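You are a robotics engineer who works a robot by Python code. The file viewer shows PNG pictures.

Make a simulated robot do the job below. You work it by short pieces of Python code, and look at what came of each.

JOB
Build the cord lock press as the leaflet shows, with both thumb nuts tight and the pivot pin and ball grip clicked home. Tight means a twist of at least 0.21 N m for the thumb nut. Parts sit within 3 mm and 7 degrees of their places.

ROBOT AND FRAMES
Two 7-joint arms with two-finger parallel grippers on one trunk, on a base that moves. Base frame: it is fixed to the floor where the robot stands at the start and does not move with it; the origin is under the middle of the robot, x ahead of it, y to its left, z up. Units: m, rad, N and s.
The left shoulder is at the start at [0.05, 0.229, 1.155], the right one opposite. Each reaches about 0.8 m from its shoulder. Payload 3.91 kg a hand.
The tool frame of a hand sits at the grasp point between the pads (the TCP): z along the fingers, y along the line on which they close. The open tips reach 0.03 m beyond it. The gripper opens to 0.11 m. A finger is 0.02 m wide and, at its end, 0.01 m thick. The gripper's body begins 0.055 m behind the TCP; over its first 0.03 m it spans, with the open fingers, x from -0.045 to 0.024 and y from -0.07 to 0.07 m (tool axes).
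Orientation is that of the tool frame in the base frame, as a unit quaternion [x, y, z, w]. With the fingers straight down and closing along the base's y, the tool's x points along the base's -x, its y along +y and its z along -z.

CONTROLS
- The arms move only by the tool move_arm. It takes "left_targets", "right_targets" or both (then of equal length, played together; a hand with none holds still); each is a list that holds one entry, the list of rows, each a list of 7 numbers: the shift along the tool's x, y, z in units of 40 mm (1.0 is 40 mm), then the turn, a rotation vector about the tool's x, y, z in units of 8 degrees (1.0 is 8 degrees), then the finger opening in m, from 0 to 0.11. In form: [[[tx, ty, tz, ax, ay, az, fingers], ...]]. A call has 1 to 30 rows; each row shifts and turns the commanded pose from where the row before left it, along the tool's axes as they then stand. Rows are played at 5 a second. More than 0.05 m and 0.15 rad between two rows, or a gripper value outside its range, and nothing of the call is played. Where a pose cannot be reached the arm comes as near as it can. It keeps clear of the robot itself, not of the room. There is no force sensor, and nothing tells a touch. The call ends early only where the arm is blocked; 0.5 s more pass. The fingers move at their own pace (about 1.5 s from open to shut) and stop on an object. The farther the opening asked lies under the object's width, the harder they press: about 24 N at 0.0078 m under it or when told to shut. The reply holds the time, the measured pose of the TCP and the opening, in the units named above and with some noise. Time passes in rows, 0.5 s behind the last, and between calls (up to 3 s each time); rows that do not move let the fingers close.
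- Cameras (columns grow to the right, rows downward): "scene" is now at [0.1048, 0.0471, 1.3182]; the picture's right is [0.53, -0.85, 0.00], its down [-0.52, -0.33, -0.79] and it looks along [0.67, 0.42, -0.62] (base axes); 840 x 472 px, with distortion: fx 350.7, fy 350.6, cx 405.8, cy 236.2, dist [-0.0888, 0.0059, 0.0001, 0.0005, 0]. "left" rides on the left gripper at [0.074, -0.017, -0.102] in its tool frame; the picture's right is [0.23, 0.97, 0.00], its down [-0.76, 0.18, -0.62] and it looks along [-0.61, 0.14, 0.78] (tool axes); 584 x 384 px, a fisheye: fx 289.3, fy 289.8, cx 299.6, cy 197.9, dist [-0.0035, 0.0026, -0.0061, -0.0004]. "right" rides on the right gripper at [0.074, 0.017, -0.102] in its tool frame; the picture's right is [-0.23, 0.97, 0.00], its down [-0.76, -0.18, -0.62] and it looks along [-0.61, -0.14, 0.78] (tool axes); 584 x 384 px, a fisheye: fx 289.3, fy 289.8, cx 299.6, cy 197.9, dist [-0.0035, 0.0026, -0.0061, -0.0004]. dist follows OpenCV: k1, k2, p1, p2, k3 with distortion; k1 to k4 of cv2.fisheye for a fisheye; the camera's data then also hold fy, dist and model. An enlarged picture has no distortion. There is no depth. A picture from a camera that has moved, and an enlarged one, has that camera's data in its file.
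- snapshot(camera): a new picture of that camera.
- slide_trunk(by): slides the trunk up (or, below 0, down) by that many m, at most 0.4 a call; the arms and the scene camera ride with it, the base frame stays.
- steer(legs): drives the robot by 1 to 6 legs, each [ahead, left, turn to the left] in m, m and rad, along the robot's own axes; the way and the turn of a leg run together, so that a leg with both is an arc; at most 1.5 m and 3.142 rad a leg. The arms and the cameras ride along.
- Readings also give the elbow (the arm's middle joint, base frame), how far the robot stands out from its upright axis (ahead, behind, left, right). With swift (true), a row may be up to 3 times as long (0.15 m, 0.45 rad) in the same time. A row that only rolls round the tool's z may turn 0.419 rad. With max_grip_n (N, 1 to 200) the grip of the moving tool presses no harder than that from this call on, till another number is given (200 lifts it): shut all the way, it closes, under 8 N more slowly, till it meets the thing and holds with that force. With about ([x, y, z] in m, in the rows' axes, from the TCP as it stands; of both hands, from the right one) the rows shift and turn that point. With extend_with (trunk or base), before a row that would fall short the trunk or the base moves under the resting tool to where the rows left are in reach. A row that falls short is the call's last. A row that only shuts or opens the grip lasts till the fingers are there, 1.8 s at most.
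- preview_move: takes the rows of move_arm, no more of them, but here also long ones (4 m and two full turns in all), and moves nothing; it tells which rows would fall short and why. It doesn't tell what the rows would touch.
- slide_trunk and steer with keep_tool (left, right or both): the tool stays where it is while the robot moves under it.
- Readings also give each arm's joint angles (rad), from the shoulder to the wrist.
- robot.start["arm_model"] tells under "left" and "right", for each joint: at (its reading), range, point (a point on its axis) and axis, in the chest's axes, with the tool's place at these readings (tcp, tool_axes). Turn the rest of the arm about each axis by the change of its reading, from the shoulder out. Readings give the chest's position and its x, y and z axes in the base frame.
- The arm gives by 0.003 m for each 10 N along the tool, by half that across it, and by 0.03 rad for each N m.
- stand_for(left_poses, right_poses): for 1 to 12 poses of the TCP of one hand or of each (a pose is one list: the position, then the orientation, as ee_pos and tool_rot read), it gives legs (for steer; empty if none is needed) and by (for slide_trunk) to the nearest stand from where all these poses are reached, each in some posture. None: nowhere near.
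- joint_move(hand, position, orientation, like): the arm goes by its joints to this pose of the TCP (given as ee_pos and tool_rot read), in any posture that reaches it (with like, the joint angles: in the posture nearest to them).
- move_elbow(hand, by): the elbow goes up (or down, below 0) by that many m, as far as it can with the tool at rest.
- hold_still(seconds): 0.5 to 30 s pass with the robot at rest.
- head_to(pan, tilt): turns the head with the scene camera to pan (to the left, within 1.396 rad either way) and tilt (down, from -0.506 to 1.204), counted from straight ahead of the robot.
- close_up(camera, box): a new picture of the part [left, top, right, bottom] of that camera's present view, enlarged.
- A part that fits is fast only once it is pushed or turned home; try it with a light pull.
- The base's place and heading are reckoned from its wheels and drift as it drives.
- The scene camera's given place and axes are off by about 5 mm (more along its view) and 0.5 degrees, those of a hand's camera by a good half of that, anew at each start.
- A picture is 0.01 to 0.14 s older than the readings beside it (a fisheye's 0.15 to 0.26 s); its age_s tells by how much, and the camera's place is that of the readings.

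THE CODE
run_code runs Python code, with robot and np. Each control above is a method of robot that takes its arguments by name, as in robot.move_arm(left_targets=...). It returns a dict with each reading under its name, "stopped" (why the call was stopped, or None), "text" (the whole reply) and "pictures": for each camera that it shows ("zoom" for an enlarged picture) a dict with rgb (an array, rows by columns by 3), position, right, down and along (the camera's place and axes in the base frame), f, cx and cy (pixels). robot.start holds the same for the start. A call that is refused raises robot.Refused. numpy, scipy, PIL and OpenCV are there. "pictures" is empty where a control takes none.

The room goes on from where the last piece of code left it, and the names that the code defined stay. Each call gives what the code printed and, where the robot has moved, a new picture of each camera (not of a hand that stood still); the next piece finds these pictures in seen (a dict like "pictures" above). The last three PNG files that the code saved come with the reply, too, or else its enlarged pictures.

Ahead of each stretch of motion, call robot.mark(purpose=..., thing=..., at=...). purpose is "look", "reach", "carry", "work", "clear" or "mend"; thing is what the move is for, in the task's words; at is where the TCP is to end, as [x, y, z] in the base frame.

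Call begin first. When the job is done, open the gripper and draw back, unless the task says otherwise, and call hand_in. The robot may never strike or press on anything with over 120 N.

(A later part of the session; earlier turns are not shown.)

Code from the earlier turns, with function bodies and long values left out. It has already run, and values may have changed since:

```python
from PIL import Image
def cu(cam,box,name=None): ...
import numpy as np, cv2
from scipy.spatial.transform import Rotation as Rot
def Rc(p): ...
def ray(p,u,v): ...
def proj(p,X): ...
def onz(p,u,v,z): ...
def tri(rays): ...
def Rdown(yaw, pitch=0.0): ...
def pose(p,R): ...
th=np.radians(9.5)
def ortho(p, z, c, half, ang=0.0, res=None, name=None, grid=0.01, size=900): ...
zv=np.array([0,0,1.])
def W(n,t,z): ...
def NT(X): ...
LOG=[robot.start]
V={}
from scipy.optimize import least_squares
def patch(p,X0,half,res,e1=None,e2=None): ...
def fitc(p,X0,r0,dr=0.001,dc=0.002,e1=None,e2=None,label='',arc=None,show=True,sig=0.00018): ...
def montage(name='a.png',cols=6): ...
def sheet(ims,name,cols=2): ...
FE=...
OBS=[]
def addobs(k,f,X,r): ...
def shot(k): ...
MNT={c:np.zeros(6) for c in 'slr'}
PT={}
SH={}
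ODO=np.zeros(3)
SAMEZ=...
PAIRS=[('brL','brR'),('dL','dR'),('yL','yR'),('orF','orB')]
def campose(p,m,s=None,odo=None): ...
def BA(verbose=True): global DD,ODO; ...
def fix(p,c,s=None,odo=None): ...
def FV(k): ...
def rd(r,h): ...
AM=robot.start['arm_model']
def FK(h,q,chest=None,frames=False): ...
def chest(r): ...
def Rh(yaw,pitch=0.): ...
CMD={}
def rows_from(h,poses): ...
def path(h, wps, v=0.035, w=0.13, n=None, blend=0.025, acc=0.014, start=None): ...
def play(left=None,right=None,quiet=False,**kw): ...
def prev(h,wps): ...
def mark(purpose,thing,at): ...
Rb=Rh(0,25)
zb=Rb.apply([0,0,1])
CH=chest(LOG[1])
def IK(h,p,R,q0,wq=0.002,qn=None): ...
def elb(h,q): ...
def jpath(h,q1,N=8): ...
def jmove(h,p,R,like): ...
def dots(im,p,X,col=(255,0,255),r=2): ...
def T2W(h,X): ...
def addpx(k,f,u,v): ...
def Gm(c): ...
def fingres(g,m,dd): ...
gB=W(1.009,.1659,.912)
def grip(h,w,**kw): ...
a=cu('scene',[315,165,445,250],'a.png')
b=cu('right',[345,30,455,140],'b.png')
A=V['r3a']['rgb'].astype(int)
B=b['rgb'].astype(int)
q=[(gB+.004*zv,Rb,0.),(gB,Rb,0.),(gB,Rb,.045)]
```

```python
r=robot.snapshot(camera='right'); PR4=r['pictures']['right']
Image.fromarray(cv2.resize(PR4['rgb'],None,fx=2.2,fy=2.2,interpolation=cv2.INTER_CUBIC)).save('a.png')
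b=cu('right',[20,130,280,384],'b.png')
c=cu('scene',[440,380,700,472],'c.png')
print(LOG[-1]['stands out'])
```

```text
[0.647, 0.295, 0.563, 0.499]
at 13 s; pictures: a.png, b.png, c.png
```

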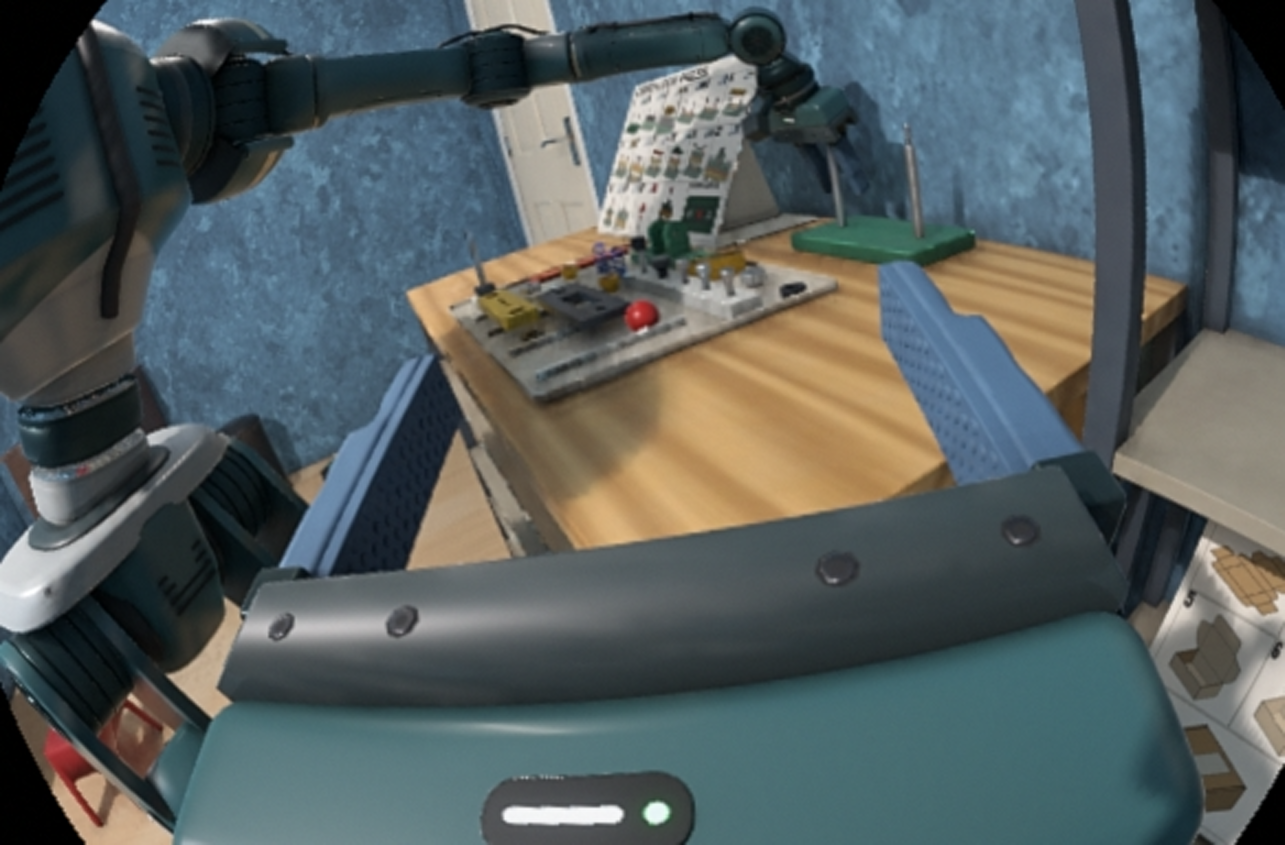

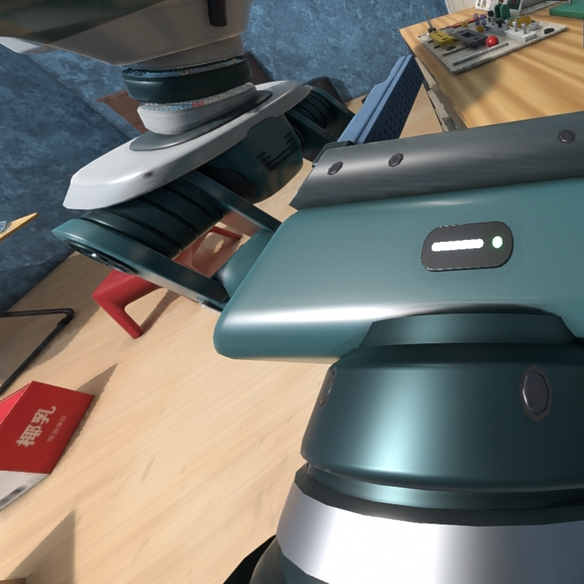

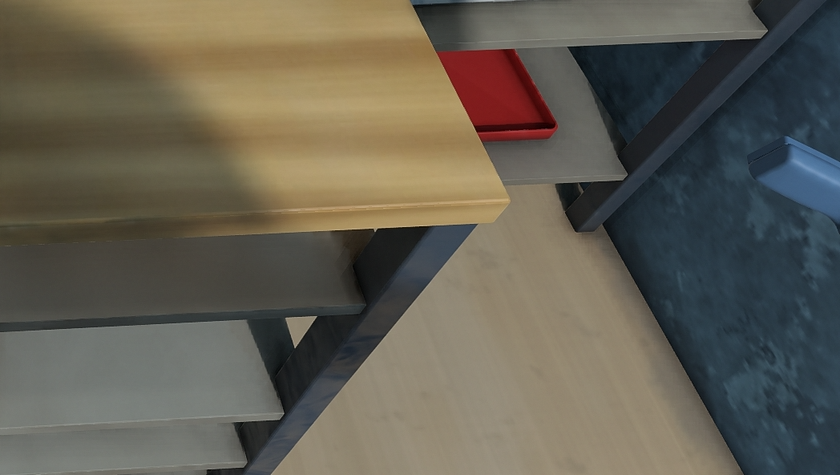

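```python
def chest_at(n,t,hd,z=1.155): return W(n,t,z),Rot.from_euler('z',th+np.radians(hd)).as_matrix()
def limtxt(h,q):
    lo,hi=np.array(AM[h]['range']).T; return [i+1 for i in range(7) if q[i]<lo[i]+.1 or q[i]>hi[i]-.1]
jobs=[('postL',W(1.009,.166,.98),0),('postR',W(1.009,.042,.98),0),('lowR',W(1.009,.042,.885),0),('low',W(1.009,.104,.865),-90),('top',W(1.009,.104,1.16),0),
('dark',W(.677,.218,.86),-90),('yel',W(.615,.312,.86),-90),('ring1',W(.61,.19,.85),0),('ring2',W(.829,.049,.85),0),('orange',W(.765,.457,.85),0),('lever',W(.61,.44,.9),0),('nut1',W(.669,.387,.855),0),('ball',W(.69,.095,.86),0),('bridge',W(.838,.30,.86),-90)]
CH0=CH
for h,st,q0 in (('left',(.235,.08,-60),[1.5,1.2,-1.5,1.3,1.4,-1.4,.5]),('left',(.235,.0,-45),[1.5,1.2,-1.5,1.3,1.4,-1.4,.5]),('right',(.235,.17,60),[1.5,1.2,-1.5,1.3,-1.4,1.4,-.5]),('right',(.235,.17,75),[1.5,1.2,-1.5,1.3,-1.4,1.4,-.5])):
    CH=chest_at(*st,1.17); sh=CH[0]+CH[1]@[.05,.229*(1 if h=='left' else -1),0]; print(h,st,NT(sh))
    for n_,p,yaw in jobs:
        q,e=IK(h,p,Rh(yaw if h=='left' else -yaw),np.array(q0)); print('  ',n_,q.round(2),round(e,4),elb(h,q).round(2),limtxt(h,q),'d=%.3f'%np.linalg.norm(p+.19*zv-sh))
CH=CH0
```

```text
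left (0.235, 0.08, -60) [0.4583 0.1512 1.17  ]
   postL [ 1.5   1.58 -1.5   1.03  1.57 -1.57  0.5 ] 0.0 [0.74 0.29 1.17] [] d=0.551
   postR [ 1.51  1.32 -1.48  0.95  1.54 -1.59  0.68] 0.0 [0.76 0.21 1.17] [] d=0.561
   lowR [ 1.29  1.27 -1.52  0.88  1.65 -1.35  0.65] 0.0 [0.76 0.2  1.14] [] d=0.569
   low [ 1.21  1.38 -1.56  0.92  1.73 -1.26 -1.01] 0.0001 [0.76 0.24 1.14] [] d=0.565
   top [ 2.22  1.26 -1.8   0.76  1.41 -1.98  0.49] 0.0001 [0.76 0.22 1.23] [6] d=0.581
   dark [ 1.11  2.29 -1.93  2.4   1.21 -0.87 -0.34] 0.0001 [0.58 0.42 1.25] [] d=0.258
   yel [ 0.71  2.44 -2.13  2.41  1.02 -0.35 -0.38] 0.0001 [0.56 0.39 1.34] [4] d=0.255
   ring1 [ 1.4   2.3  -2.22  2.48  1.07 -1.03  1.31] 0.0252 [0.57 0.44 1.19] [4] d=0.204
   ring2 [ 1.29  1.62 -1.73  1.82  1.47 -1.15  1.27] 0.0 [0.73 0.3  1.17] [] d=0.406
   orange [ 1.47  2.54 -2.02  1.61  1.64 -1.06  0.08] 0.0 [0.5  0.46 1.19] [2] d=0.452
   lever [ 0.21  2.32 -2.28  2.11  0.95  0.39  1.22] 0.0001 [0.64 0.32 1.36] [] d=0.336
   nut1 [ 0.95  2.54 -2.15  2.09  1.67 -0.53  0.38] 0.0001 [0.52 0.42 1.3 ] [2] d=0.340
   ball [ 1.32  1.87 -1.89  2.37  1.2  -1.14  1.61] 0.0001 [0.68 0.37 1.18] [] d=0.267
   bridge [ 1.45  2.2  -1.93  1.73  1.57 -1.11 -1.  ] 0.0001 [0.6  0.43 1.18] [] d=0.425
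left (0.235, 0.0, -45) [0.4323 0.1266 1.17  ]
   postL [ 1.51  1.24 -1.47  0.79  1.53 -1.59  0.34] 0.0 [0.72 0.25 1.17] [] d=0.578
   postR [ 1.53  1.   -1.47  0.74  1.51 -1.59  0.52] 0.0 [0.74 0.17 1.16] [] d=0.583
   lowR [ 1.33  0.95 -1.47  0.66  1.56 -1.4   0.48] 0.0001 [0.74 0.16 1.13] [] d=0.591
   low [ 1.26  1.06 -1.46  0.68  1.6  -1.35 -1.18] 0.0001 [0.73 0.2  1.12] [] d=0.589
   top [ 1.96  0.92 -1.52  0.43  1.34 -1.93  0.26] 0.0001 [0.73 0.16 1.25] [6] d=0.605
   dark [ 1.18  2.12 -1.85  2.29  1.3  -0.99 -0.56] 0.0001 [0.53 0.42 1.22] [] d=0.287
   yel [ 1.08  2.44 -2.    2.3   1.34 -0.77 -0.92] 0.0001 [0.44 0.42 1.27] [] d=0.287
   ring1 [ 1.33  2.16 -2.09  2.48  1.06 -1.05  1.21] 0.0048 [0.51 0.43 1.2 ] [4] d=0.229
   ring2 [ 1.28  1.41 -1.66  1.74  1.46 -1.21  1.14] 0.0 [0.69 0.29 1.15] [] d=0.425
   orange [ 1.58  2.23 -2.    1.43  1.62 -1.16 -0.02] 0.0 [0.49 0.43 1.16] [] d=0.487
   lever [ 0.82  2.54 -1.99  1.98  2.05 -0.6  -0.17] 0.0001 [0.44 0.39 1.33] [2] d=0.369
   nut1 [ 1.4   2.47 -2.    1.96  1.49 -1.03  0.27] 0.0 [0.42 0.44 1.2 ] [2] d=0.373
   ball [ 1.29  1.71 -1.8   2.3   1.25 -1.17  1.43] 0.0001 [0.63 0.36 1.17] [] d=0.286
   bridge [ 1.42  1.91 -1.87  1.58  1.62 -1.13 -1.13] 0.0001 [0.58 0.4  1.18] [] d=0.457
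right (0.235, 0.17, 60) [0.4583 0.0988 1.17  ]
   postL [ 1.54  1.42 -1.53  1.   -1.58  1.58 -2.51] 0.0001 [0.75 0.01 1.17] [] d=0.555
   postR [ 1.48  1.65 -1.49  1.01 -1.56  1.56 -2.73] 0.0001 [ 0.73 -0.06  1.17] [] d=0.554
   lowR [ 1.31  1.58 -1.7   0.94 -1.33  1.26 -2.77] 0.0001 [ 0.73 -0.04  1.16] [] d=0.562
   low [-1.12  2.26 -0.58  1.01 -2.83 -0.85 -1.72] 0.0074 [0.76 0.13 1.24] [1, 5] d=0.563
   top [ 2.43  1.33 -2.02  0.78 -1.72  1.98 -2.72] 0.0001 [0.75 0.01 1.23] [6] d=0.579
   dark [ 1.22  1.62 -1.73  2.33 -1.93  1.2  -2.89] 0.0001 [ 0.73 -0.05  1.17] [] d=0.276
   yel [ 1.4   1.2  -1.86  2.28 -1.92  1.28 -2.52] 0.0001 [0.77 0.07 1.14] [] d=0.291
   ring1 [ 1.11  1.61 -1.78  2.48 -2.08  1.17 -1.12] 0.0123 [ 0.73 -0.05  1.16] [4] d=0.220
   ring2 [ 1.28  2.   -1.84  1.86 -1.61  1.02 -2.24] 0.0001 [ 0.66 -0.14  1.2 ] [] d=0.396
   orange [ 1.37  0.87 -1.69  1.42 -1.66  1.29 -1.53] 0.0 [0.76 0.17 1.13] [] d=0.489
   lever [ 1.45  0.83 -1.68  1.92 -1.72  1.41 -0.99] 0.0 [0.76 0.18 1.14] [] d=0.382
   nut1 [ 1.36  1.04 -1.73  1.94 -1.8   1.3  -1.16] 0.0 [0.77 0.12 1.13] [] d=0.378
   ball [ 1.11  2.07 -1.81  2.39 -1.93  0.97 -1.69] 0.0001 [ 0.64 -0.15  1.22] [] d=0.261
   bridge [ 2.01  1.22 -2.54  1.79 -1.72  1.01 -2.97] 0.0414 [0.76 0.05 1.2 ] [3, 7] d=0.446
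right (0.235, 0.17, 75) [0.4691 0.159  1.17  ]
   postL [ 1.45  1.84 -1.51  1.11 -1.52  1.54 -2.57] 0.0001 [0.75 0.02 1.18] [] d=0.540
   postR [ 1.46  2.02 -1.56  1.02 -1.49  1.52 -2.84] 0.0001 [ 0.72 -0.03  1.18] [] d=0.552
   lowR [ 1.61  1.97 -1.96  0.95 -1.38  1.28 -2.87] 0.0001 [ 0.73 -0.02  1.16] [] d=0.561
   low [-0.78  1.95 -1.    1.   -2.83 -0.87 -1.82] 0.0002 [0.77 0.16 1.23] [5] d=0.555
   top [ 0.87  1.91 -0.6   0.86 -1.6   1.94 -2.78] 0.0002 [0.74 0.02 1.24] [6] d=0.572
   dark [ 0.94  2.04 -1.71  2.44 -1.98  0.92 -2.88] 0.0001 [ 0.72 -0.01  1.24] [4] d=0.247
   yel [ 1.19  1.62 -1.76  2.46 -2.02  1.21 -2.49] 0.0001 [0.77 0.08 1.16] [4] d=0.243
   ring1 [ 0.92  1.99 -1.88  2.48 -2.09  0.83 -1.22] 0.0328 [ 0.73 -0.    1.23] [4] d=0.194
   ring2 [ 1.35  2.39 -2.    1.85 -1.57  0.97 -2.4 ] 0.0001 [ 0.63 -0.1   1.21] [] d=0.398
   orange [ 1.32  1.31 -1.68  1.67 -1.67  1.23 -1.45] 0.0 [0.78 0.18 1.14] [] d=0.440
   lever [ 1.4   1.25 -1.66  2.15 -1.76  1.39 -0.9 ] 0.0 [0.78 0.2  1.15] [] d=0.324
   nut1 [ 1.29  1.46 -1.73  2.14 -1.84  1.22 -1.1 ] 0.0 [0.78 0.13 1.15] [] d=0.328
   ball [ 0.94  2.41 -2.    2.4  -1.93  0.65 -1.78] 0.0001 [ 0.63 -0.07  1.29] [] d=0.259
   bridge [-0.32  2.07 -0.63  1.94 -1.57  0.52 -2.97] 0.0361 [0.75 0.14 1.3 ] [7] d=0.413
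at 13 s; pictures: none, as the robot has not moved
```

```python
import time
def after(legs,r=None):
    x,y=CH0[0][:2]; a=np.arctan2(CH0[1][1,0],CH0[1][0,0])
    for l in legs:
        b=a+l[2]/2; s=np.sinc(l[2]/2/np.pi); x+=s*(l[0]*np.cos(b)-l[1]*np.sin(b)); y+=s*(l[0]*np.sin(b)+l[1]*np.cos(b)); a+=l[2]
    return NT(np.array([x,y,0]))[:2],np.degrees(a-th)
for h in ('right','left'):
  for n_ in (.96,.98,1.0,1.02,1.04):
    for t_ in (.10,.2):
        t0=time.time()
        r=robot.stand_for(**{h+'_poses':[pose(W(n_,t_,.97),Rh(0))]})
        print(h,n_,t_,r['legs'],r['by'],after(r['legs']) if r['legs'] is not None else None,round(time.time()-t0,1))
```

```text
right 0.96 0.1 [[0.0, 0.0, 1.571]] 0.0 (array([0.2136, 0.0897]), np.float64(55.13305981003832)) 0.6
right 0.96 0.2 [[-0.15, 0.225, 0.0], [0.0, 0.0, 1.571]] 0.0 (array([0.2192, 0.36  ]), np.float64(55.13305981003832)) 0.7
right 0.98 0.1 [[0.0, 0.0, 1.571]] 0.0 (array([0.2136, 0.0897]), np.float64(55.13305981003832)) 0.6
right 0.98 0.2 [[-0.15, 0.225, 0.0], [0.0, 0.0, 1.571]] 0.0 (array([0.2192, 0.36  ]), np.float64(55.13305981003832)) 0.5
right 1.0 0.1 [[0.0, 0.0, 1.571]] 0.0 (array([0.2136, 0.0897]), np.float64(55.13305981003832)) 0.5
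right 1.0 0.2 [[-0.15, 0.225, 0.0], [0.0, 0.0, 1.571]] 0.0 (array([0.2192, 0.36  ]), np.float64(55.13305981003832)) 0.4
right 1.02 0.1 None None None 0.6
right 1.02 0.2 None None None 0.6
right 1.04 0.1 None None None 0.6
right 1.04 0.2 None None None 0.4
left 0.96 0.1 [[0.0, 0.0, -0.524]] 0.0 (array([0.2136, 0.0897]), np.float64(-64.90159826986914)) 0.8
left 0.96 0.2 [[0.0, 0.0, -0.524]] 0.0 (array([0.2136, 0.0897]), np.float64(-64.90159826986914)) 0.6
left 0.98 0.1 [[0.0, 0.0, -0.524]] 0.0 (array([0.2136, 0.0897]), np.float64(-64.90159826986914)) 0.5
left 0.98 0.2 [[0.0, 0.0, -0.524]] 0.0 (array([0.2136, 0.0897]), np.float64(-64.90159826986914)) 0.5
left 1.0 0.1 [[0.0, 0.0, -0.524]] 0.0 (array([0.2136, 0.0897]), np.float64(-64.90159826986914)) 0.4
left 1.0 0.2 [[0.0, 0.0, -0.524]] 0.0 (array([0.2136, 0.0897]), np.float64(-64.90159826986914)) 0.4
left 1.02 0.1 None None None 0.7
left 1.02 0.2 None None None 0.6
left 1.04 0.1 None None None 0.4
left 1.04 0.2 None None None 0.4
at 13 s; pictures: scene
```

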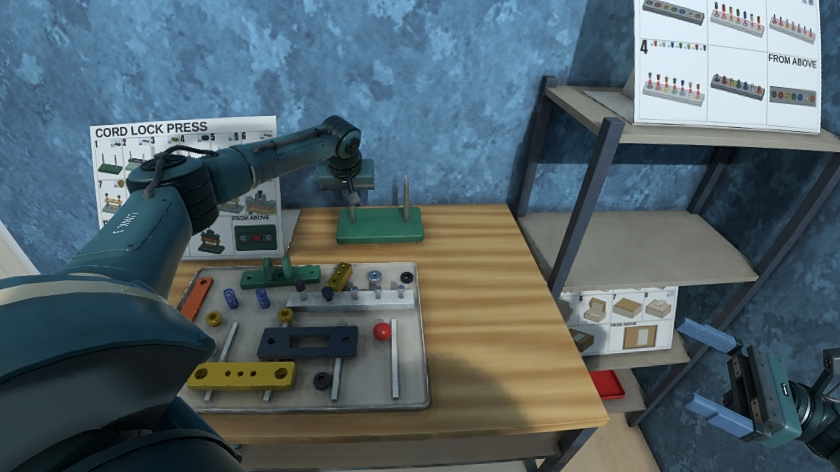

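```python
ST=(.221,.11,68.)
CHN=chest_at(*ST,1.155)
CH=CHN; sh=CH[0]+CH[1]@[.05,-.229,0]; print(NT(sh))
q0=np.array([1.4,1.5,-1.6,1.5,1.5,-1.4,.5])
for n_,p,yaw in jobs+[('darkhover',W(.70,.218,1.0),90),('darkhover',W(.70,.218,1.0),-90),('darkhover',W(.70,.218,1.0),0),('dark',W(.677,.218,.86),90),('low',W(1.009,.104,.865),90),('yel',W(.615,.312,.86),90),('bridge',W(.838,.30,.86),90)]:
    q,e=IK('right',p,Rh(yaw),q0); print('  ',n_,yaw,q.round(2),round(e,4),elb('right',q).round(2),limtxt('right',q),'d=%.3f'%np.linalg.norm(p+.19*zv-sh))
CH=CH0
p=fix(seen['scene'],'s'); shl=CH0[0]+CH0[1]@[.05,.229,0]
for uv in ((250,440),(212,345),(180,290),(100,275),(190,220)):
    o,d=ray(p,*uv); print(uv,np.linalg.norm(np.cross(shl-o,d)))
```

```text
[0.4521 0.0706 1.155 ]
   postL 0 [ 1.55  1.46 -1.49  0.91  1.53 -1.62  0.63] 0.0 [0.76 0.   1.16] [] d=0.565
   postR 0 [ 1.49  1.72 -1.46  0.97  1.56 -1.61  0.44] 0.0 [ 0.73 -0.07  1.16] [] d=0.558
   lowR 0 [ 1.37  1.67 -1.74  0.93  1.82 -1.29  0.41] 0.0 [ 0.74 -0.06  1.15] [] d=0.563
   low -90 [ 1.29  1.54 -1.69  0.9   1.82 -1.25  2.08] 0.0 [ 0.75 -0.02  1.14] [] d=0.567
   top 0 [ 2.65  1.3  -2.27  0.65  1.42 -1.98  0.4 ] 0.0001 [0.75 0.01 1.23] [6] d=0.591
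   dark -90 [-0.64  2.54 -0.43  2.25  2.21 -0.17  2.97] 0.0126 [0.68 0.15 1.34] [2, 7] d=0.289
   yel -90 [ 2.02  1.21 -2.54  1.93  1.92 -0.96  2.97] 0.0875 [0.76 0.07 1.19] [3, 7] d=0.310
   ring1 0 [ 1.24  1.67 -1.81  2.48  1.13 -1.21  2.08] 0.0049 [ 0.74 -0.06  1.15] [4] d=0.229
   ring2 0 [ 1.37  2.09 -1.86  1.87  1.53 -1.1   0.96] 0.0 [ 0.66 -0.16  1.18] [] d=0.395
   orange 0 [ 1.34  0.93 -1.58  1.3   1.49 -1.35  1.57] 0.0 [0.74 0.17 1.11] [] d=0.510
   lever 0 [ 1.4   0.91 -1.56  1.82  1.44 -1.48  2.1 ] 0.0001 [0.74 0.17 1.12] [] d=0.407
   nut1 0 [ 1.3   1.11 -1.59  1.85  1.38 -1.35  1.94] 0.0 [0.76 0.11 1.11] [] d=0.399
   ball 0 [ 1.39  2.16 -1.92  2.39  1.26 -1.16  1.47] 0.0001 [ 0.64 -0.17  1.18] [] d=0.261
   bridge -90 [ 1.33  1.4  -1.62  1.56  1.53 -1.28  2.93] 0.0001 [0.76 0.02 1.14] [7] d=0.461
   darkhover 90 [ 1.54  1.76 -1.41  2.28  1.66 -1.67  0.15] 0.0 [ 0.72 -0.08  1.16] [] d=0.291
   darkhover -90 [ 0.06  2.44 -0.48  2.28  2.18 -0.82  2.97] 0.0002 [ 0.65 -0.    1.39] [7] d=0.291
   darkhover 0 [ 1.53  1.76 -1.4   2.28  1.66 -1.66  1.72] 0.0 [ 0.72 -0.08  1.16] [] d=0.291
   dark 90 [ 1.29  1.67 -1.72  2.29  1.3  -1.23  0.28] 0.0 [ 0.74 -0.06  1.16] [] d=0.289
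   low 90 [ 1.27  1.54 -1.68  0.9   1.82 -1.25 -1.06] 0.0001 [ 0.75 -0.02  1.14] [] d=0.567
   yel 90 [ 1.31  1.27 -1.67  2.21  1.29 -1.34  0.59] 0.0 [0.76 0.06 1.12] [] d=0.310
   bridge 90 [ 1.34  1.4  -1.63  1.56  1.53 -1.28 -0.21] 0.0 [0.76 0.02 1.14] [] d=0.461
(250, 440) 0.09869725245963985
(212, 345) 0.09044914035194421
(180, 290) 0.09734351552580013
(100, 275) 0.0863533998717028
(190, 220) 0.1304793841874465
at 13 s; pictures: none, as the robot has not moved
```

```python
ST=(.222,.122,64.); CHN=chest_at(*ST,1.155)
def to_old(p,R): Q=CH0[1]@CHN[1].T; return CH0[0]+Q@(p-CHN[0]),Rot.from_matrix(Q)*R
phov,Rhov=to_old(W(.69,.218,1.0),Rh(90)); print(NT(phov))
qh,e=IK('right',phov,Rhov,np.array([1.5,1.7,-1.5,2.28,1.6,-1.6,.15])); print(qh,e); jpath('right',qh,10)
pL=CH0[0]+CH0[1]@[.36,.30,-.10]; RL=Rh(-25,10); print(NT(pL))
prev('left',[(gB-.10*zb,Rb),(pL,RL)])
```

```text
[ 0.2362 -0.3876  0.9993]
[ 1.5636  1.6685 -1.427   2.2991  1.6625 -1.6721  0.1812] 3.6052255935242484e-06
0.00 tcp [ 0.5239 -0.3084  0.9485] z [0.4942 0.8516 0.1747] elb [ 0.1501 -0.3879  0.9881]
0.10 tcp [ 0.557 -0.35   1.002] z [0.704  0.6773 0.2138] elb [ 0.1369 -0.4039  1.0146]
0.20 tcp [ 0.5755 -0.3952  1.0464] z [0.8606 0.4583 0.2221] elb [ 0.1211 -0.4159  1.0408]
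0.30 tcp [ 0.5792 -0.4394  1.076 ] z [0.9597 0.221  0.1735] elb [ 0.1027 -0.4238  1.0659]
0.40 tcp [ 0.5681 -0.4775  1.0881] z [ 0.9984 -0.0044  0.0555] elb [ 0.082  -0.4276  1.0892]
0.50 tcp [ 0.5424 -0.504   1.0832] z [ 0.974  -0.187  -0.1275] elb [ 0.0596 -0.4275  1.1099]
0.60 tcp [ 0.5025 -0.5145  1.0653] z [ 0.8849 -0.3012 -0.3553] elb [ 0.0357 -0.4235  1.1274]
0.70 tcp [ 0.4493 -0.5063  1.0405] z [ 0.7329 -0.3312 -0.5943] elb [ 0.0109 -0.4159  1.1413]
0.80 tcp [ 0.385  -0.4796  1.0167] z [ 0.5251 -0.2766 -0.8048] elb [-0.0141 -0.4052  1.1511]
0.90 tcp [ 0.3126 -0.4377  1.0011] z [ 0.2747 -0.1548 -0.949 ] elb [-0.0388 -0.3915  1.1565]
1.00 tcp [ 0.2362 -0.3876  0.9993] z [-0.0004 -0.0001 -1.    ] elb [-0.0624 -0.3754  1.1573]
[0.6805 0.1299 1.054 ]
every row is in reach
at 13 s; pictures: scene
```

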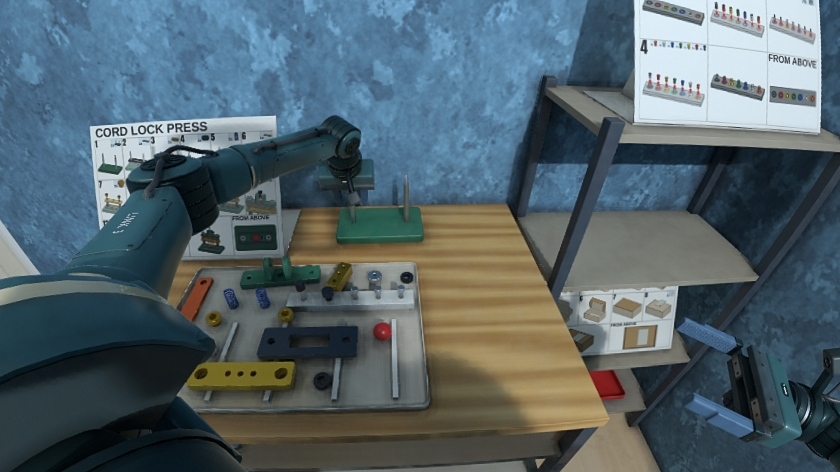

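```python
mark('clear','base of the press, which is fixed',pL)
q=path('left',[(gB-.11*zb,Rb,.06),(pL,RL,.11)],v=.042); r=play(left=q+[q[-1]])
mark('reach','dark window plate',W(.677,.218,.862))
r=jmove('right',phov,Rhov,qh)
V['l4a']=cu('left',[200,0,400,150],'a.png')
```

```text
t=16.3 left cmd [0.6805 0.1299 1.054 ] err mm [-0.6 -0.6  1.2] rot mrad [ 2.  0. -3.] w 0.1095 q [1.567, 1.302, -1.244, 2.251, 1.616, -1.747, 1.11]
t=20.6 None err mm [-0.1  0.2 -0.1] rot [ 2. -1. -1.] [1.269, 1.674, -1.14, 2.293, 1.684, -1.648, 0.178] [0.1933, 0.1248, 1.1509]
at 21 s; pictures: scene, right, left, a.png
```

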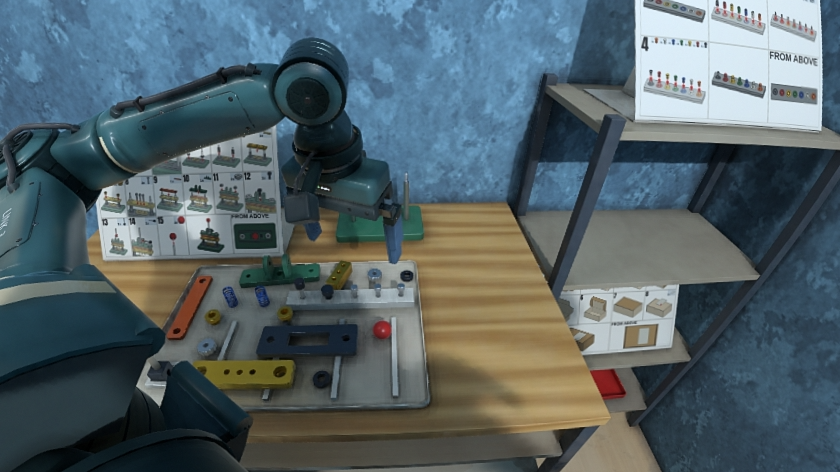

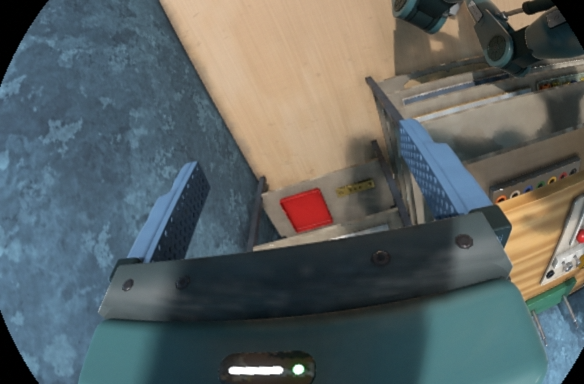

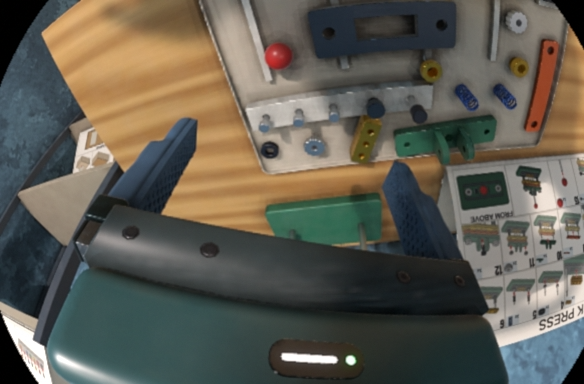

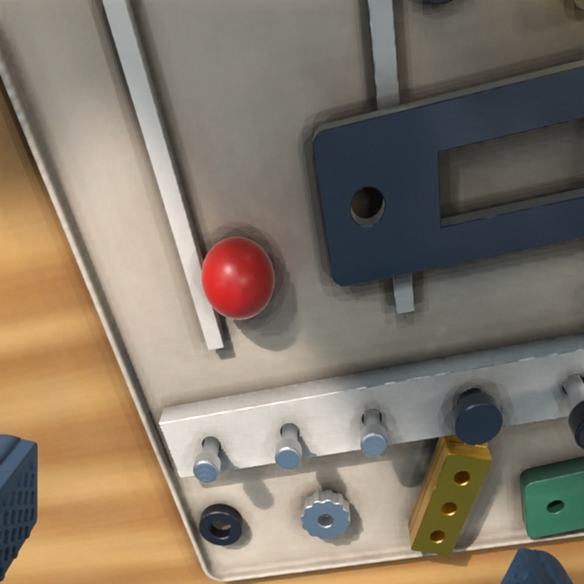

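```python
a=cu('right',[370,0,584,140],'a.png'); pr=fix(a,'r')
V['l4b']=cu('left',[300,0,420,100]); V['l4c']=cu('left',[245,85,385,185]);V['l4d']=cu('left',[385,40,525,180]); V['l4e']=cu('left',[470,0,584,140])
V['s4a']=cu('scene',[235,245,375,325]);V['s4b']=cu('scene',[320,250,440,350]);V['s4c']=cu('scene',[240,315,400,405]);V['s4d']=cu('scene',[135,320,295,410]);V['s4e']=cu('scene',[160,260,300,345])
sheet([V[k]['rgb'] for k in ('l4b','l4c','l4d','l4e')],'b.png')
Image.fromarray(V['s4d']['rgb']).save('c.png')
print(LOG[-1]['stands out'],LOG[-1]['chest axes'],LOG[-1]['robot x, y, heading'])
```

```text
[0.398, 0.295, 0.587, 0.603] [[0.9034, -0.4289, -0.0001], [0.4289, 0.9034, 0.0], [0.0001, -0.0001, 1.0]] [0.1996, 0.1265, -0.442]
at 21 s; pictures: a.png, b.png, c.png
```

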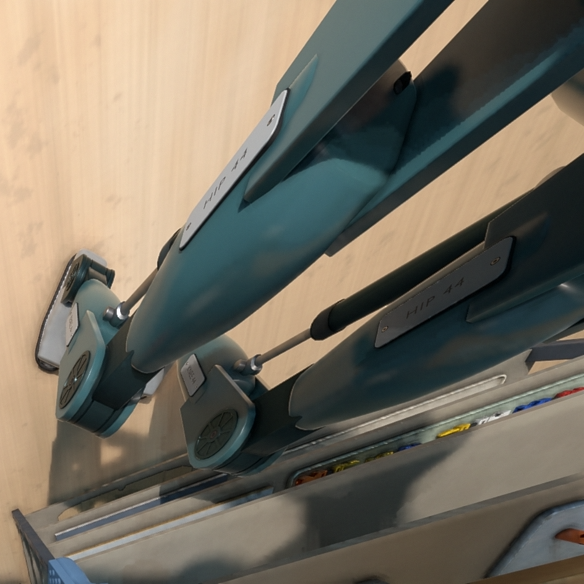

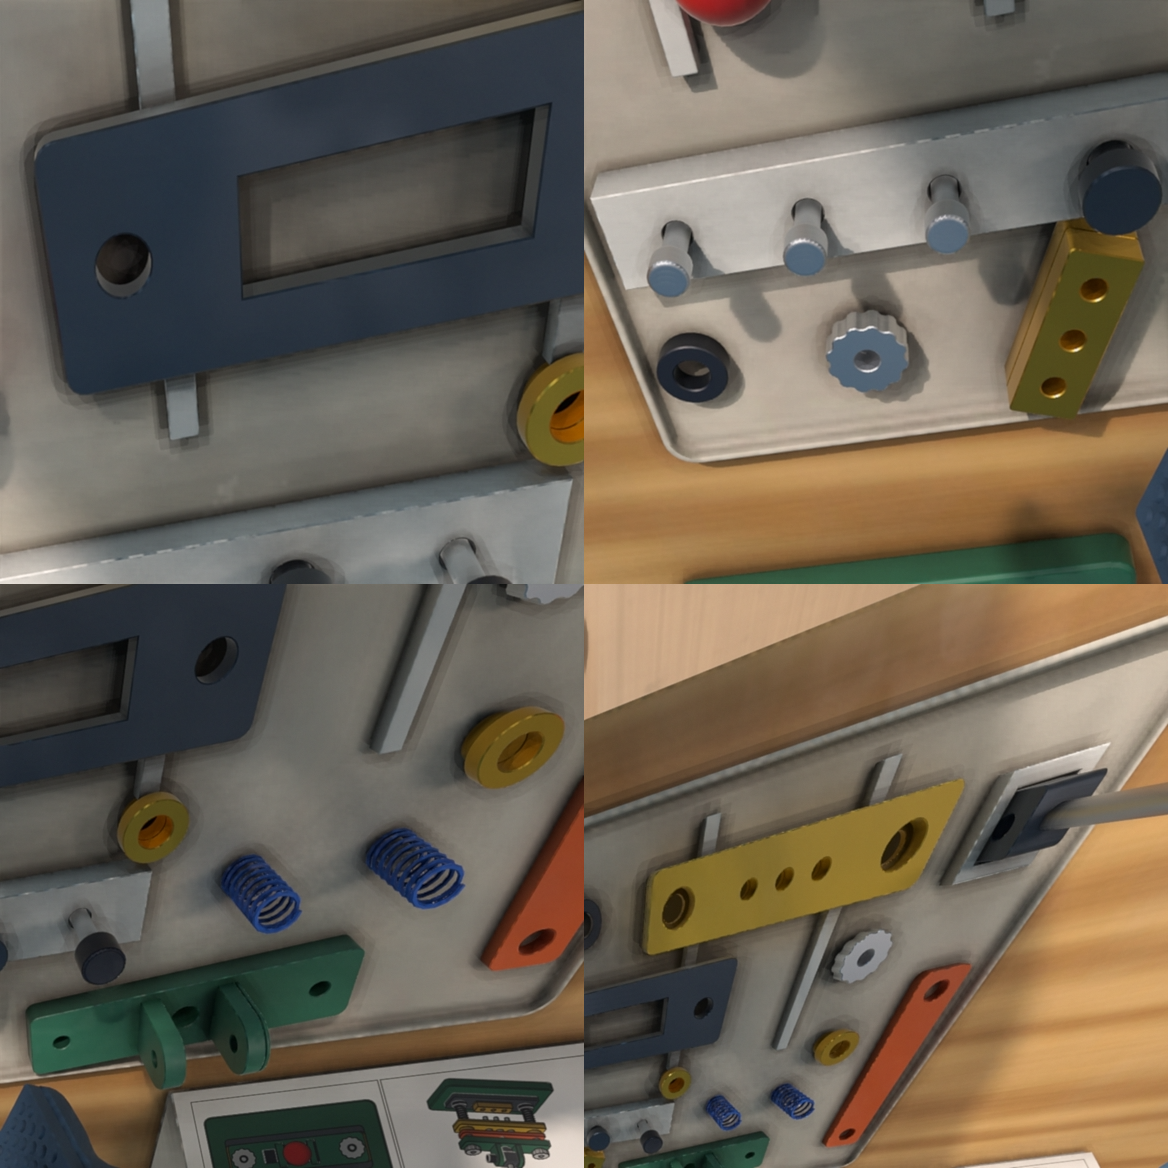

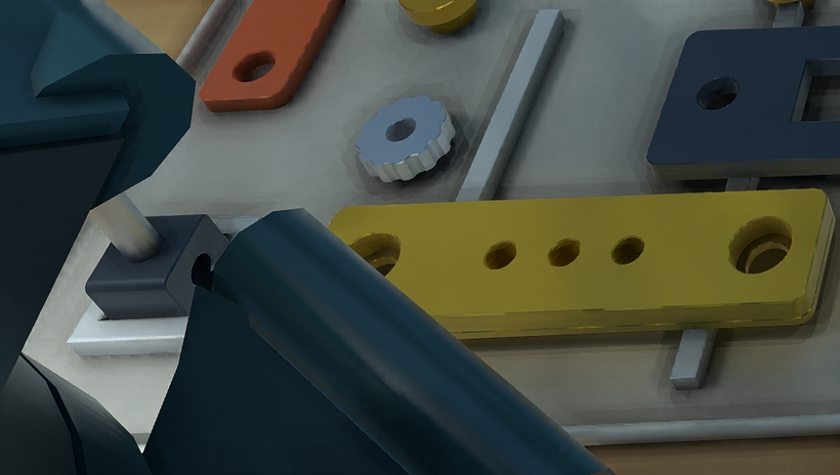

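```python
x,y,a0=LOG[-1]['robot x, y, heading']; a0=np.arctan2(.4288,.9034)*-1
c0=np.array([.1959,.1237]); a=th+np.radians(ST[2])-a0
d=CHN[0][:2]-c0; b=a0+a/2; leg=np.array([[np.cos(b),np.sin(b)],[-np.sin(b),np.cos(b)]])@d/np.sinc(a/2/np.pi)
print(leg,a)
mark('reach','dark window plate',W(.677,.218,.862))
r=robot.steer(legs=[[float(leg[0]),float(leg[1]),float(a)]]); LOG.append(r); print(r['stopped'])
r=robot.head_to(pan=float(np.radians(-42)),tilt=.665); LOG.append(r)
print(r['text'])
```

```text
[0.0184 0.0332] 1.725980804360126
None
clock: 27.1
left_ee_pos: [0.0102, 0.5894, 1.0549]
left_tool_rot: [-0.663, 0.743, 0.058, 0.063]
left_width: 0.1095
left_joint angles: [1.689, 1.306, -1.36, 2.244, 1.642, -1.73, 1.108]
left_elbow: [-0.2615, 0.4455, 1.1701]
right_ee_pos: [0.6431, 0.3317, 0.9985]
right_tool_rot: [0.765, -0.645, -0.002, 0.002]
right_width: 0.1101
right_joint angles: [1.269, 1.672, -1.14, 2.292, 1.682, -1.646, 0.176]
right_elbow: [0.7232, 0.0449, 1.1628]
trunk travel left (down, up): [-0.372, 0.131]
robot x, y, heading: [0.1973, 0.1602, 1.28]
stands out: [0.398, 0.295, 0.587, 0.603]
chest position: [0.1966, 0.1576, 1.1507]
chest axes: [[0.2821, 0.9594, 0.0], [-0.9594, 0.2821, 0.0], [0.0, 0.0, 1.0]]
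head pan, tilt: [-0.733, 0.665]
at 27 s; pictures: scene, right, left
```

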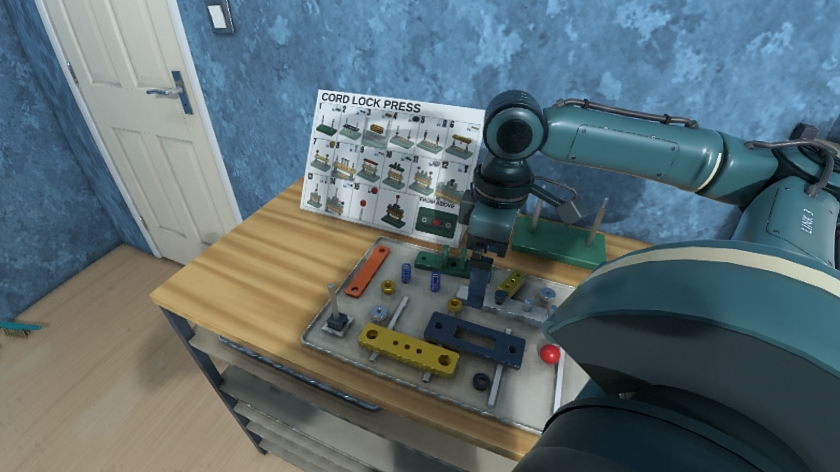

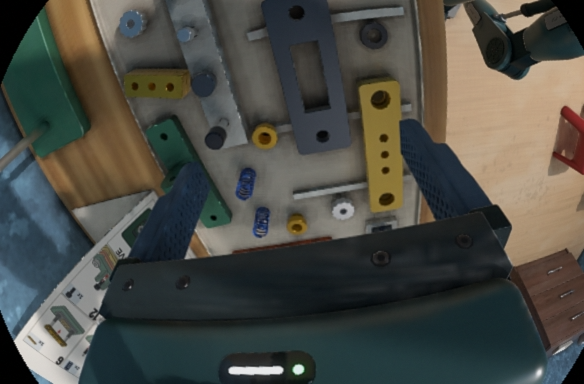

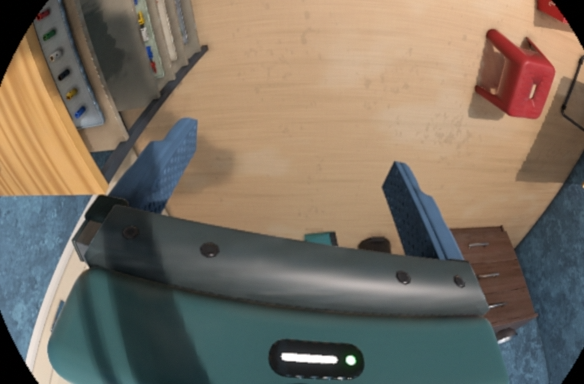

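```python
CH=chest(LOG[-1])
def stand(i): return 0 if i==0 else 1 if i<5 else 2
ODS={0:ODO.copy(),1:np.zeros(3)}
SIG={'s':np.r_[.0007,.0007,.0007,.0012,.0012,.0012],'l':np.r_[.0007,.0007,.0007,.0012,.0012,.0012],'r':np.r_[.0007,.0007,.0007,.0012,.0012,.0012]}
def BA(verbose=True,show=None):
    global DD
    fs=sorted({o[1] for o in OBS}); shots=sorted({shot(o[0]) for o in OBS})
    P0={}
    for o in OBS: P0.setdefault(shot(o[0]),V[o[0]])
    for f in fs:
        if f not in PT:
            o=[o for o in OBS if o[1]==f][0]; p=V[o[0]]; d=Rc(p)@o[2]; PT[f]=p['position']+d*(FE[f][1]-p['position'][2])/d[2]
    x0=np.r_[np.concatenate([MNT[c] for c in 'slr']),ODS[0],ODS[1],.124,np.concatenate([SH.get(s,np.zeros(6)) for s in shots]),np.concatenate([PT[f] for f in fs])]
    si=np.array([shots.index(shot(o[0])) for o in OBS]); fi=np.array([fs.index(o[1]) for o in OBS]); D=np.array([o[2] for o in OBS])
    ci=np.array(['slr'.index(k[0]) for k in shots]); sti=np.array([stand(k[1]) for k in shots])
    O0=np.array([P0[k]['position'] for k in shots]); RR0=Rot.from_matrix(np.array([Rc(P0[k]) for k in shots])).as_matrix(); sg=np.array([SIG[k[0]] for k in shots])
    fz=np.array([FE[f][1] for f in fs]); ix={f:i for i,f in enumerate(fs)}
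    def un(x): return x[:18].reshape(3,6),x[18:24].reshape(2,3),x[24],x[25:25+6*len(shots)].reshape(-1,6),x[25+6*len(shots):].reshape(-1,3)
    cache={}
    def res(x,full=False):
        m,odo,dd,s,X=un(x); od=np.vstack([odo,np.zeros(3)])[sti]
        o=O0+np.einsum('nij,nj->ni',RR0,m[ci,:3])+s[:,:3]; R=Rot.from_rotvec(s[:,3:]).as_matrix()@RR0@Rot.from_rotvec(m[ci,3:]).as_matrix()
        Q=Rot.from_rotvec(od[:,2:]*zv).as_matrix(); o=np.einsum('nij,nj->ni',Q,o)+od*[1,1,0]; R=Q@R
        dw=np.einsum('nij,nj->ni',R[si],D); v=X[fi]-o[si]; e=np.cross(v,dw); dist=np.linalg.norm(v,axis=1)
        if full: return np.linalg.norm(e,axis=1)
        e=e/(0.00012+0.0003*dist)[:,None]; en=np.linalg.norm(e,axis=1,keepdims=True); e=e/np.sqrt(np.sqrt(1+(en/2)**2))
        r=[e.ravel(),m[0]/np.r_[.004,.004,.007,.007,.007,.007],(m[1:]/np.r_[.0025,.0025,.004,.004,.004,.004]).ravel(),odo.ravel()/.01,(s/sg).ravel(),[(dd-.124)/.002]]
        g=lambda f:X[ix[f]]
        r.append([(g(a)[2]-g(b)[2])/.0002 for a,b in SAMEZ if a in ix and b in ix]); r.append([(np.linalg.norm(g(a)-g(b))-dd)/.0001 for a,b in PAIRS if a in ix and b in ix])
        r.append((X[:,2]-fz)/.03)
        key=m.tobytes()
        if key not in cache: cache[key]=fingres(g,m,dd)
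        r.append(cache[key])
        return np.concatenate(r)
    S_=least_squares(res,x0,x_scale=.001,method='lm',ftol=1e-5)
    m,odo,DD,s,X=un(S_.x); C=np.sqrt(np.diag(np.linalg.inv(S_.jac.T@S_.jac))); cm,co,cd,cs_,cX=un(C)
    ODS[0],ODS[1]=odo[0].copy(),odo[1].copy()
    for i,c in enumerate('slr'): MNT[c]=m[i].copy()
    for i,k in enumerate(shots): SH[k]=s[i].copy()
    for i,f in enumerate(fs): PT[f]=X[i].copy()
    e=res(S_.x,True)
    print('cost %.1f n %d rms %.2f D %.5f'%(S_.cost,len(OBS),np.sqrt((e**2).mean())*1e3,DD),'odo',odo.ravel())
    for i,c in enumerate('slr'): print(c,(m[i]*1e3).round(1),(cm[i]*1e3).round(1))
    print([(OBS[i][0],OBS[i][1],round(float(e[i])*1e3,1)) for i in np.argsort(-e)[:5]])
    for k in shots:
        if verbose or k[1]>=max(s_[1] for s_ in shots)-1: print(k,(SH[k]*1e3).round(1))
    for i,f in enumerate(fs):
        if verbose or (show and f in show): print(f,NT(X[i]),(cX[i]*1e3).round(1))
def FV(k):
    c,i=shot(k); return fix(V[k],c,SH.get((c,i)),ODS.get(stand(i)))
def inside(p,X,m=25):
    u,v=proj(p,X)[0]; h,w=p['rgb'].shape[:2]; return m<u<w-m and m<v<h-m
def autofit(k,fs,dc=.002,shift=np.zeros(3)):
    p=FV(k)
    for f in fs:
        if inside(p,PT[f]+shift):
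            X,r=fitc(p,PT[f]+shift,FE[f][0],dr=.0006,dc=dc,label=k+' '+f,sig=.0002); d=X-p['position']
            OBS.append((k,f,Rc(p).T@d/np.linalg.norm(d),r/np.linalg.norm(d)))
RAW={}
def raw_(cam):
    RAW[cam]=robot.snapshot(camera=cam)['pictures'][cam]; return RAW[cam]
def zat(cam,X,half=None,name=None,fresh=True):
    p=raw_(cam) if fresh else RAW[cam]; H,Wd=p['rgb'].shape[:2]; half=half or (70 if cam=='scene' else 49); hv=half*H/Wd if cam=='scene' else half
    u,v=proj(fix(p,cam[0]),X)[0]; u=np.clip(u,half,Wd-half); v=np.clip(v,hv,H-hv)
    return cu(cam,[int(u-half),int(v-hv),int(u+half),int(v+hv)],name)
V['r5a']=cu('right',[250,0,360,110]);V['r5b']=cu('right',[240,100,350,200]);V['r5c']=cu('right',[335,80,435,220]);V['r5d']=cu('right',[110,0,220,110]);V['r5e']=cu('right',[140,105,260,235]);V['r5f']=cu('right',[330,0,420,80]);V['r5g']=cu('right',[270,180,370,250])
V['s5a']=cu('scene',[340,310,480,390]);V['s5b']=cu('scene',[420,300,560,400]);V['s5c']=cu('scene',[330,240,470,320]);V['s5d']=cu('scene',[500,185,620,275])
ims=[]
for k in ('r5a','r5c','s5a','s5d'):
    ims.append(dots(V[k]['rgb'].copy(),FV(k),list(PT.values())))
sheet(ims,'a.png')
```

```text
at 27 s; pictures: a.png
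```

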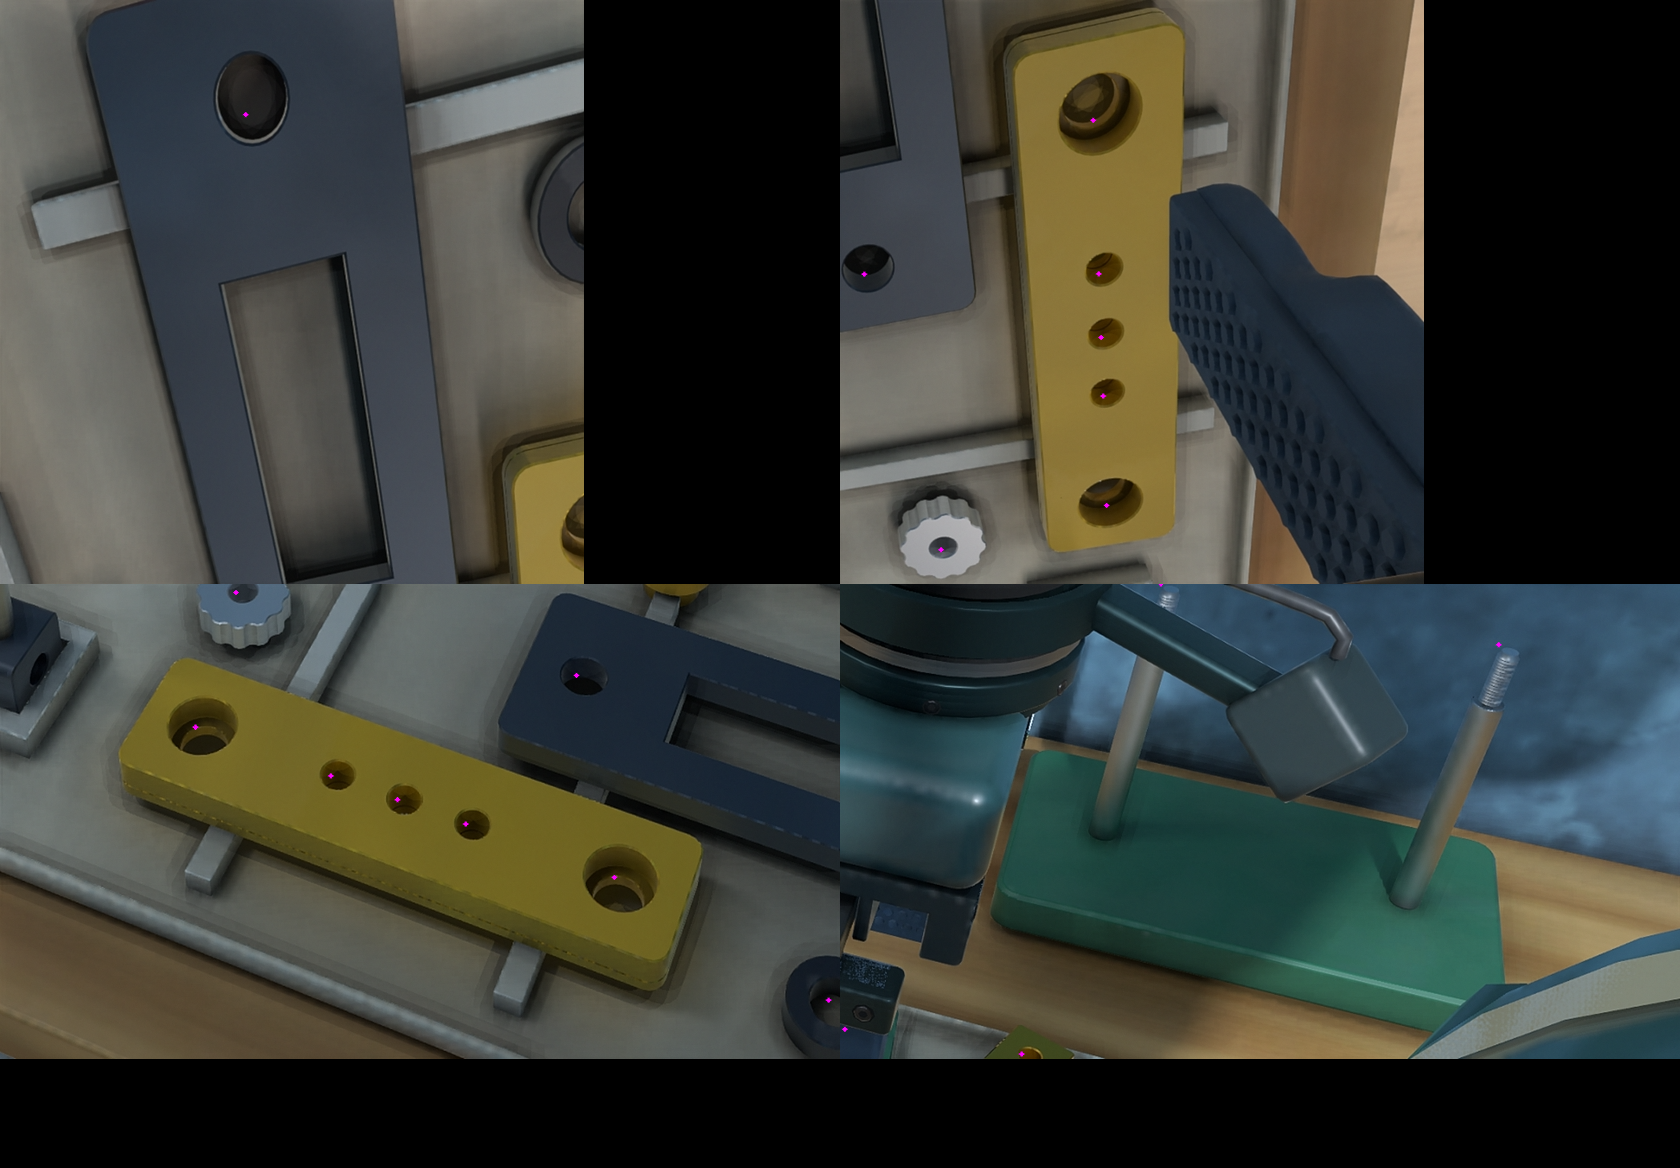

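```python
for f,r0 in (('brL',.0046),('brR',.0046),('nut1',.0044),('nut2',.0044),('yL',.0097),('yR',.0097),('dL',.0068),('dR',.0068),('ring1',.0068),('ring2',.0068),('pu1',.0056),('pu2',.0056),('pu3',.0056),('bu1',.0067),('bu2',.0067),('orF',.0067),('orB',.0067)): FE[f]=(r0,PT[f][2])
for f in FE:
    if f in PT: FE[f]=(FE[f][0],PT[f][2])
sf=W(-.0005,-.0023,0)
for k,fs in (('l4b',['dR']),('l4c',['pu1','pu2','pu3','nut2','ring2','die1','die2','die3']),('l4d',['dL','brL','brR','bu1','bu2','orB']),('l4e',['yL','yR','y2','nut1','orF']),('s4a',['brL','brR','die2']),('s4c',['dL','dR','yR']),('s4d',['orF','y1','nut1'])): autofit(k,fs,dc=.0015)
montage('a.png',7)
for k,fs in (('r5a',['dR']),('r5b',['dL','bu2']),('r5c',['yL','yR','y1','y2','y3']),('r5d',['nut2','die1','die2','die3','pu1']),('r5e',['brR','brL']),('r5f',['ring1']),('r5g',['nut1','bu1']),('s5a',['yL','yR','y1','y2','y3','dL']),('s5b',['dR','ring1']),('s5c',['orF','orB','brL','bu1'])): autofit(k,fs,dc=.0015,shift=sf)
montage('b.png',7)
```

```text
at 27 s; pictures: a.png, b.png
```

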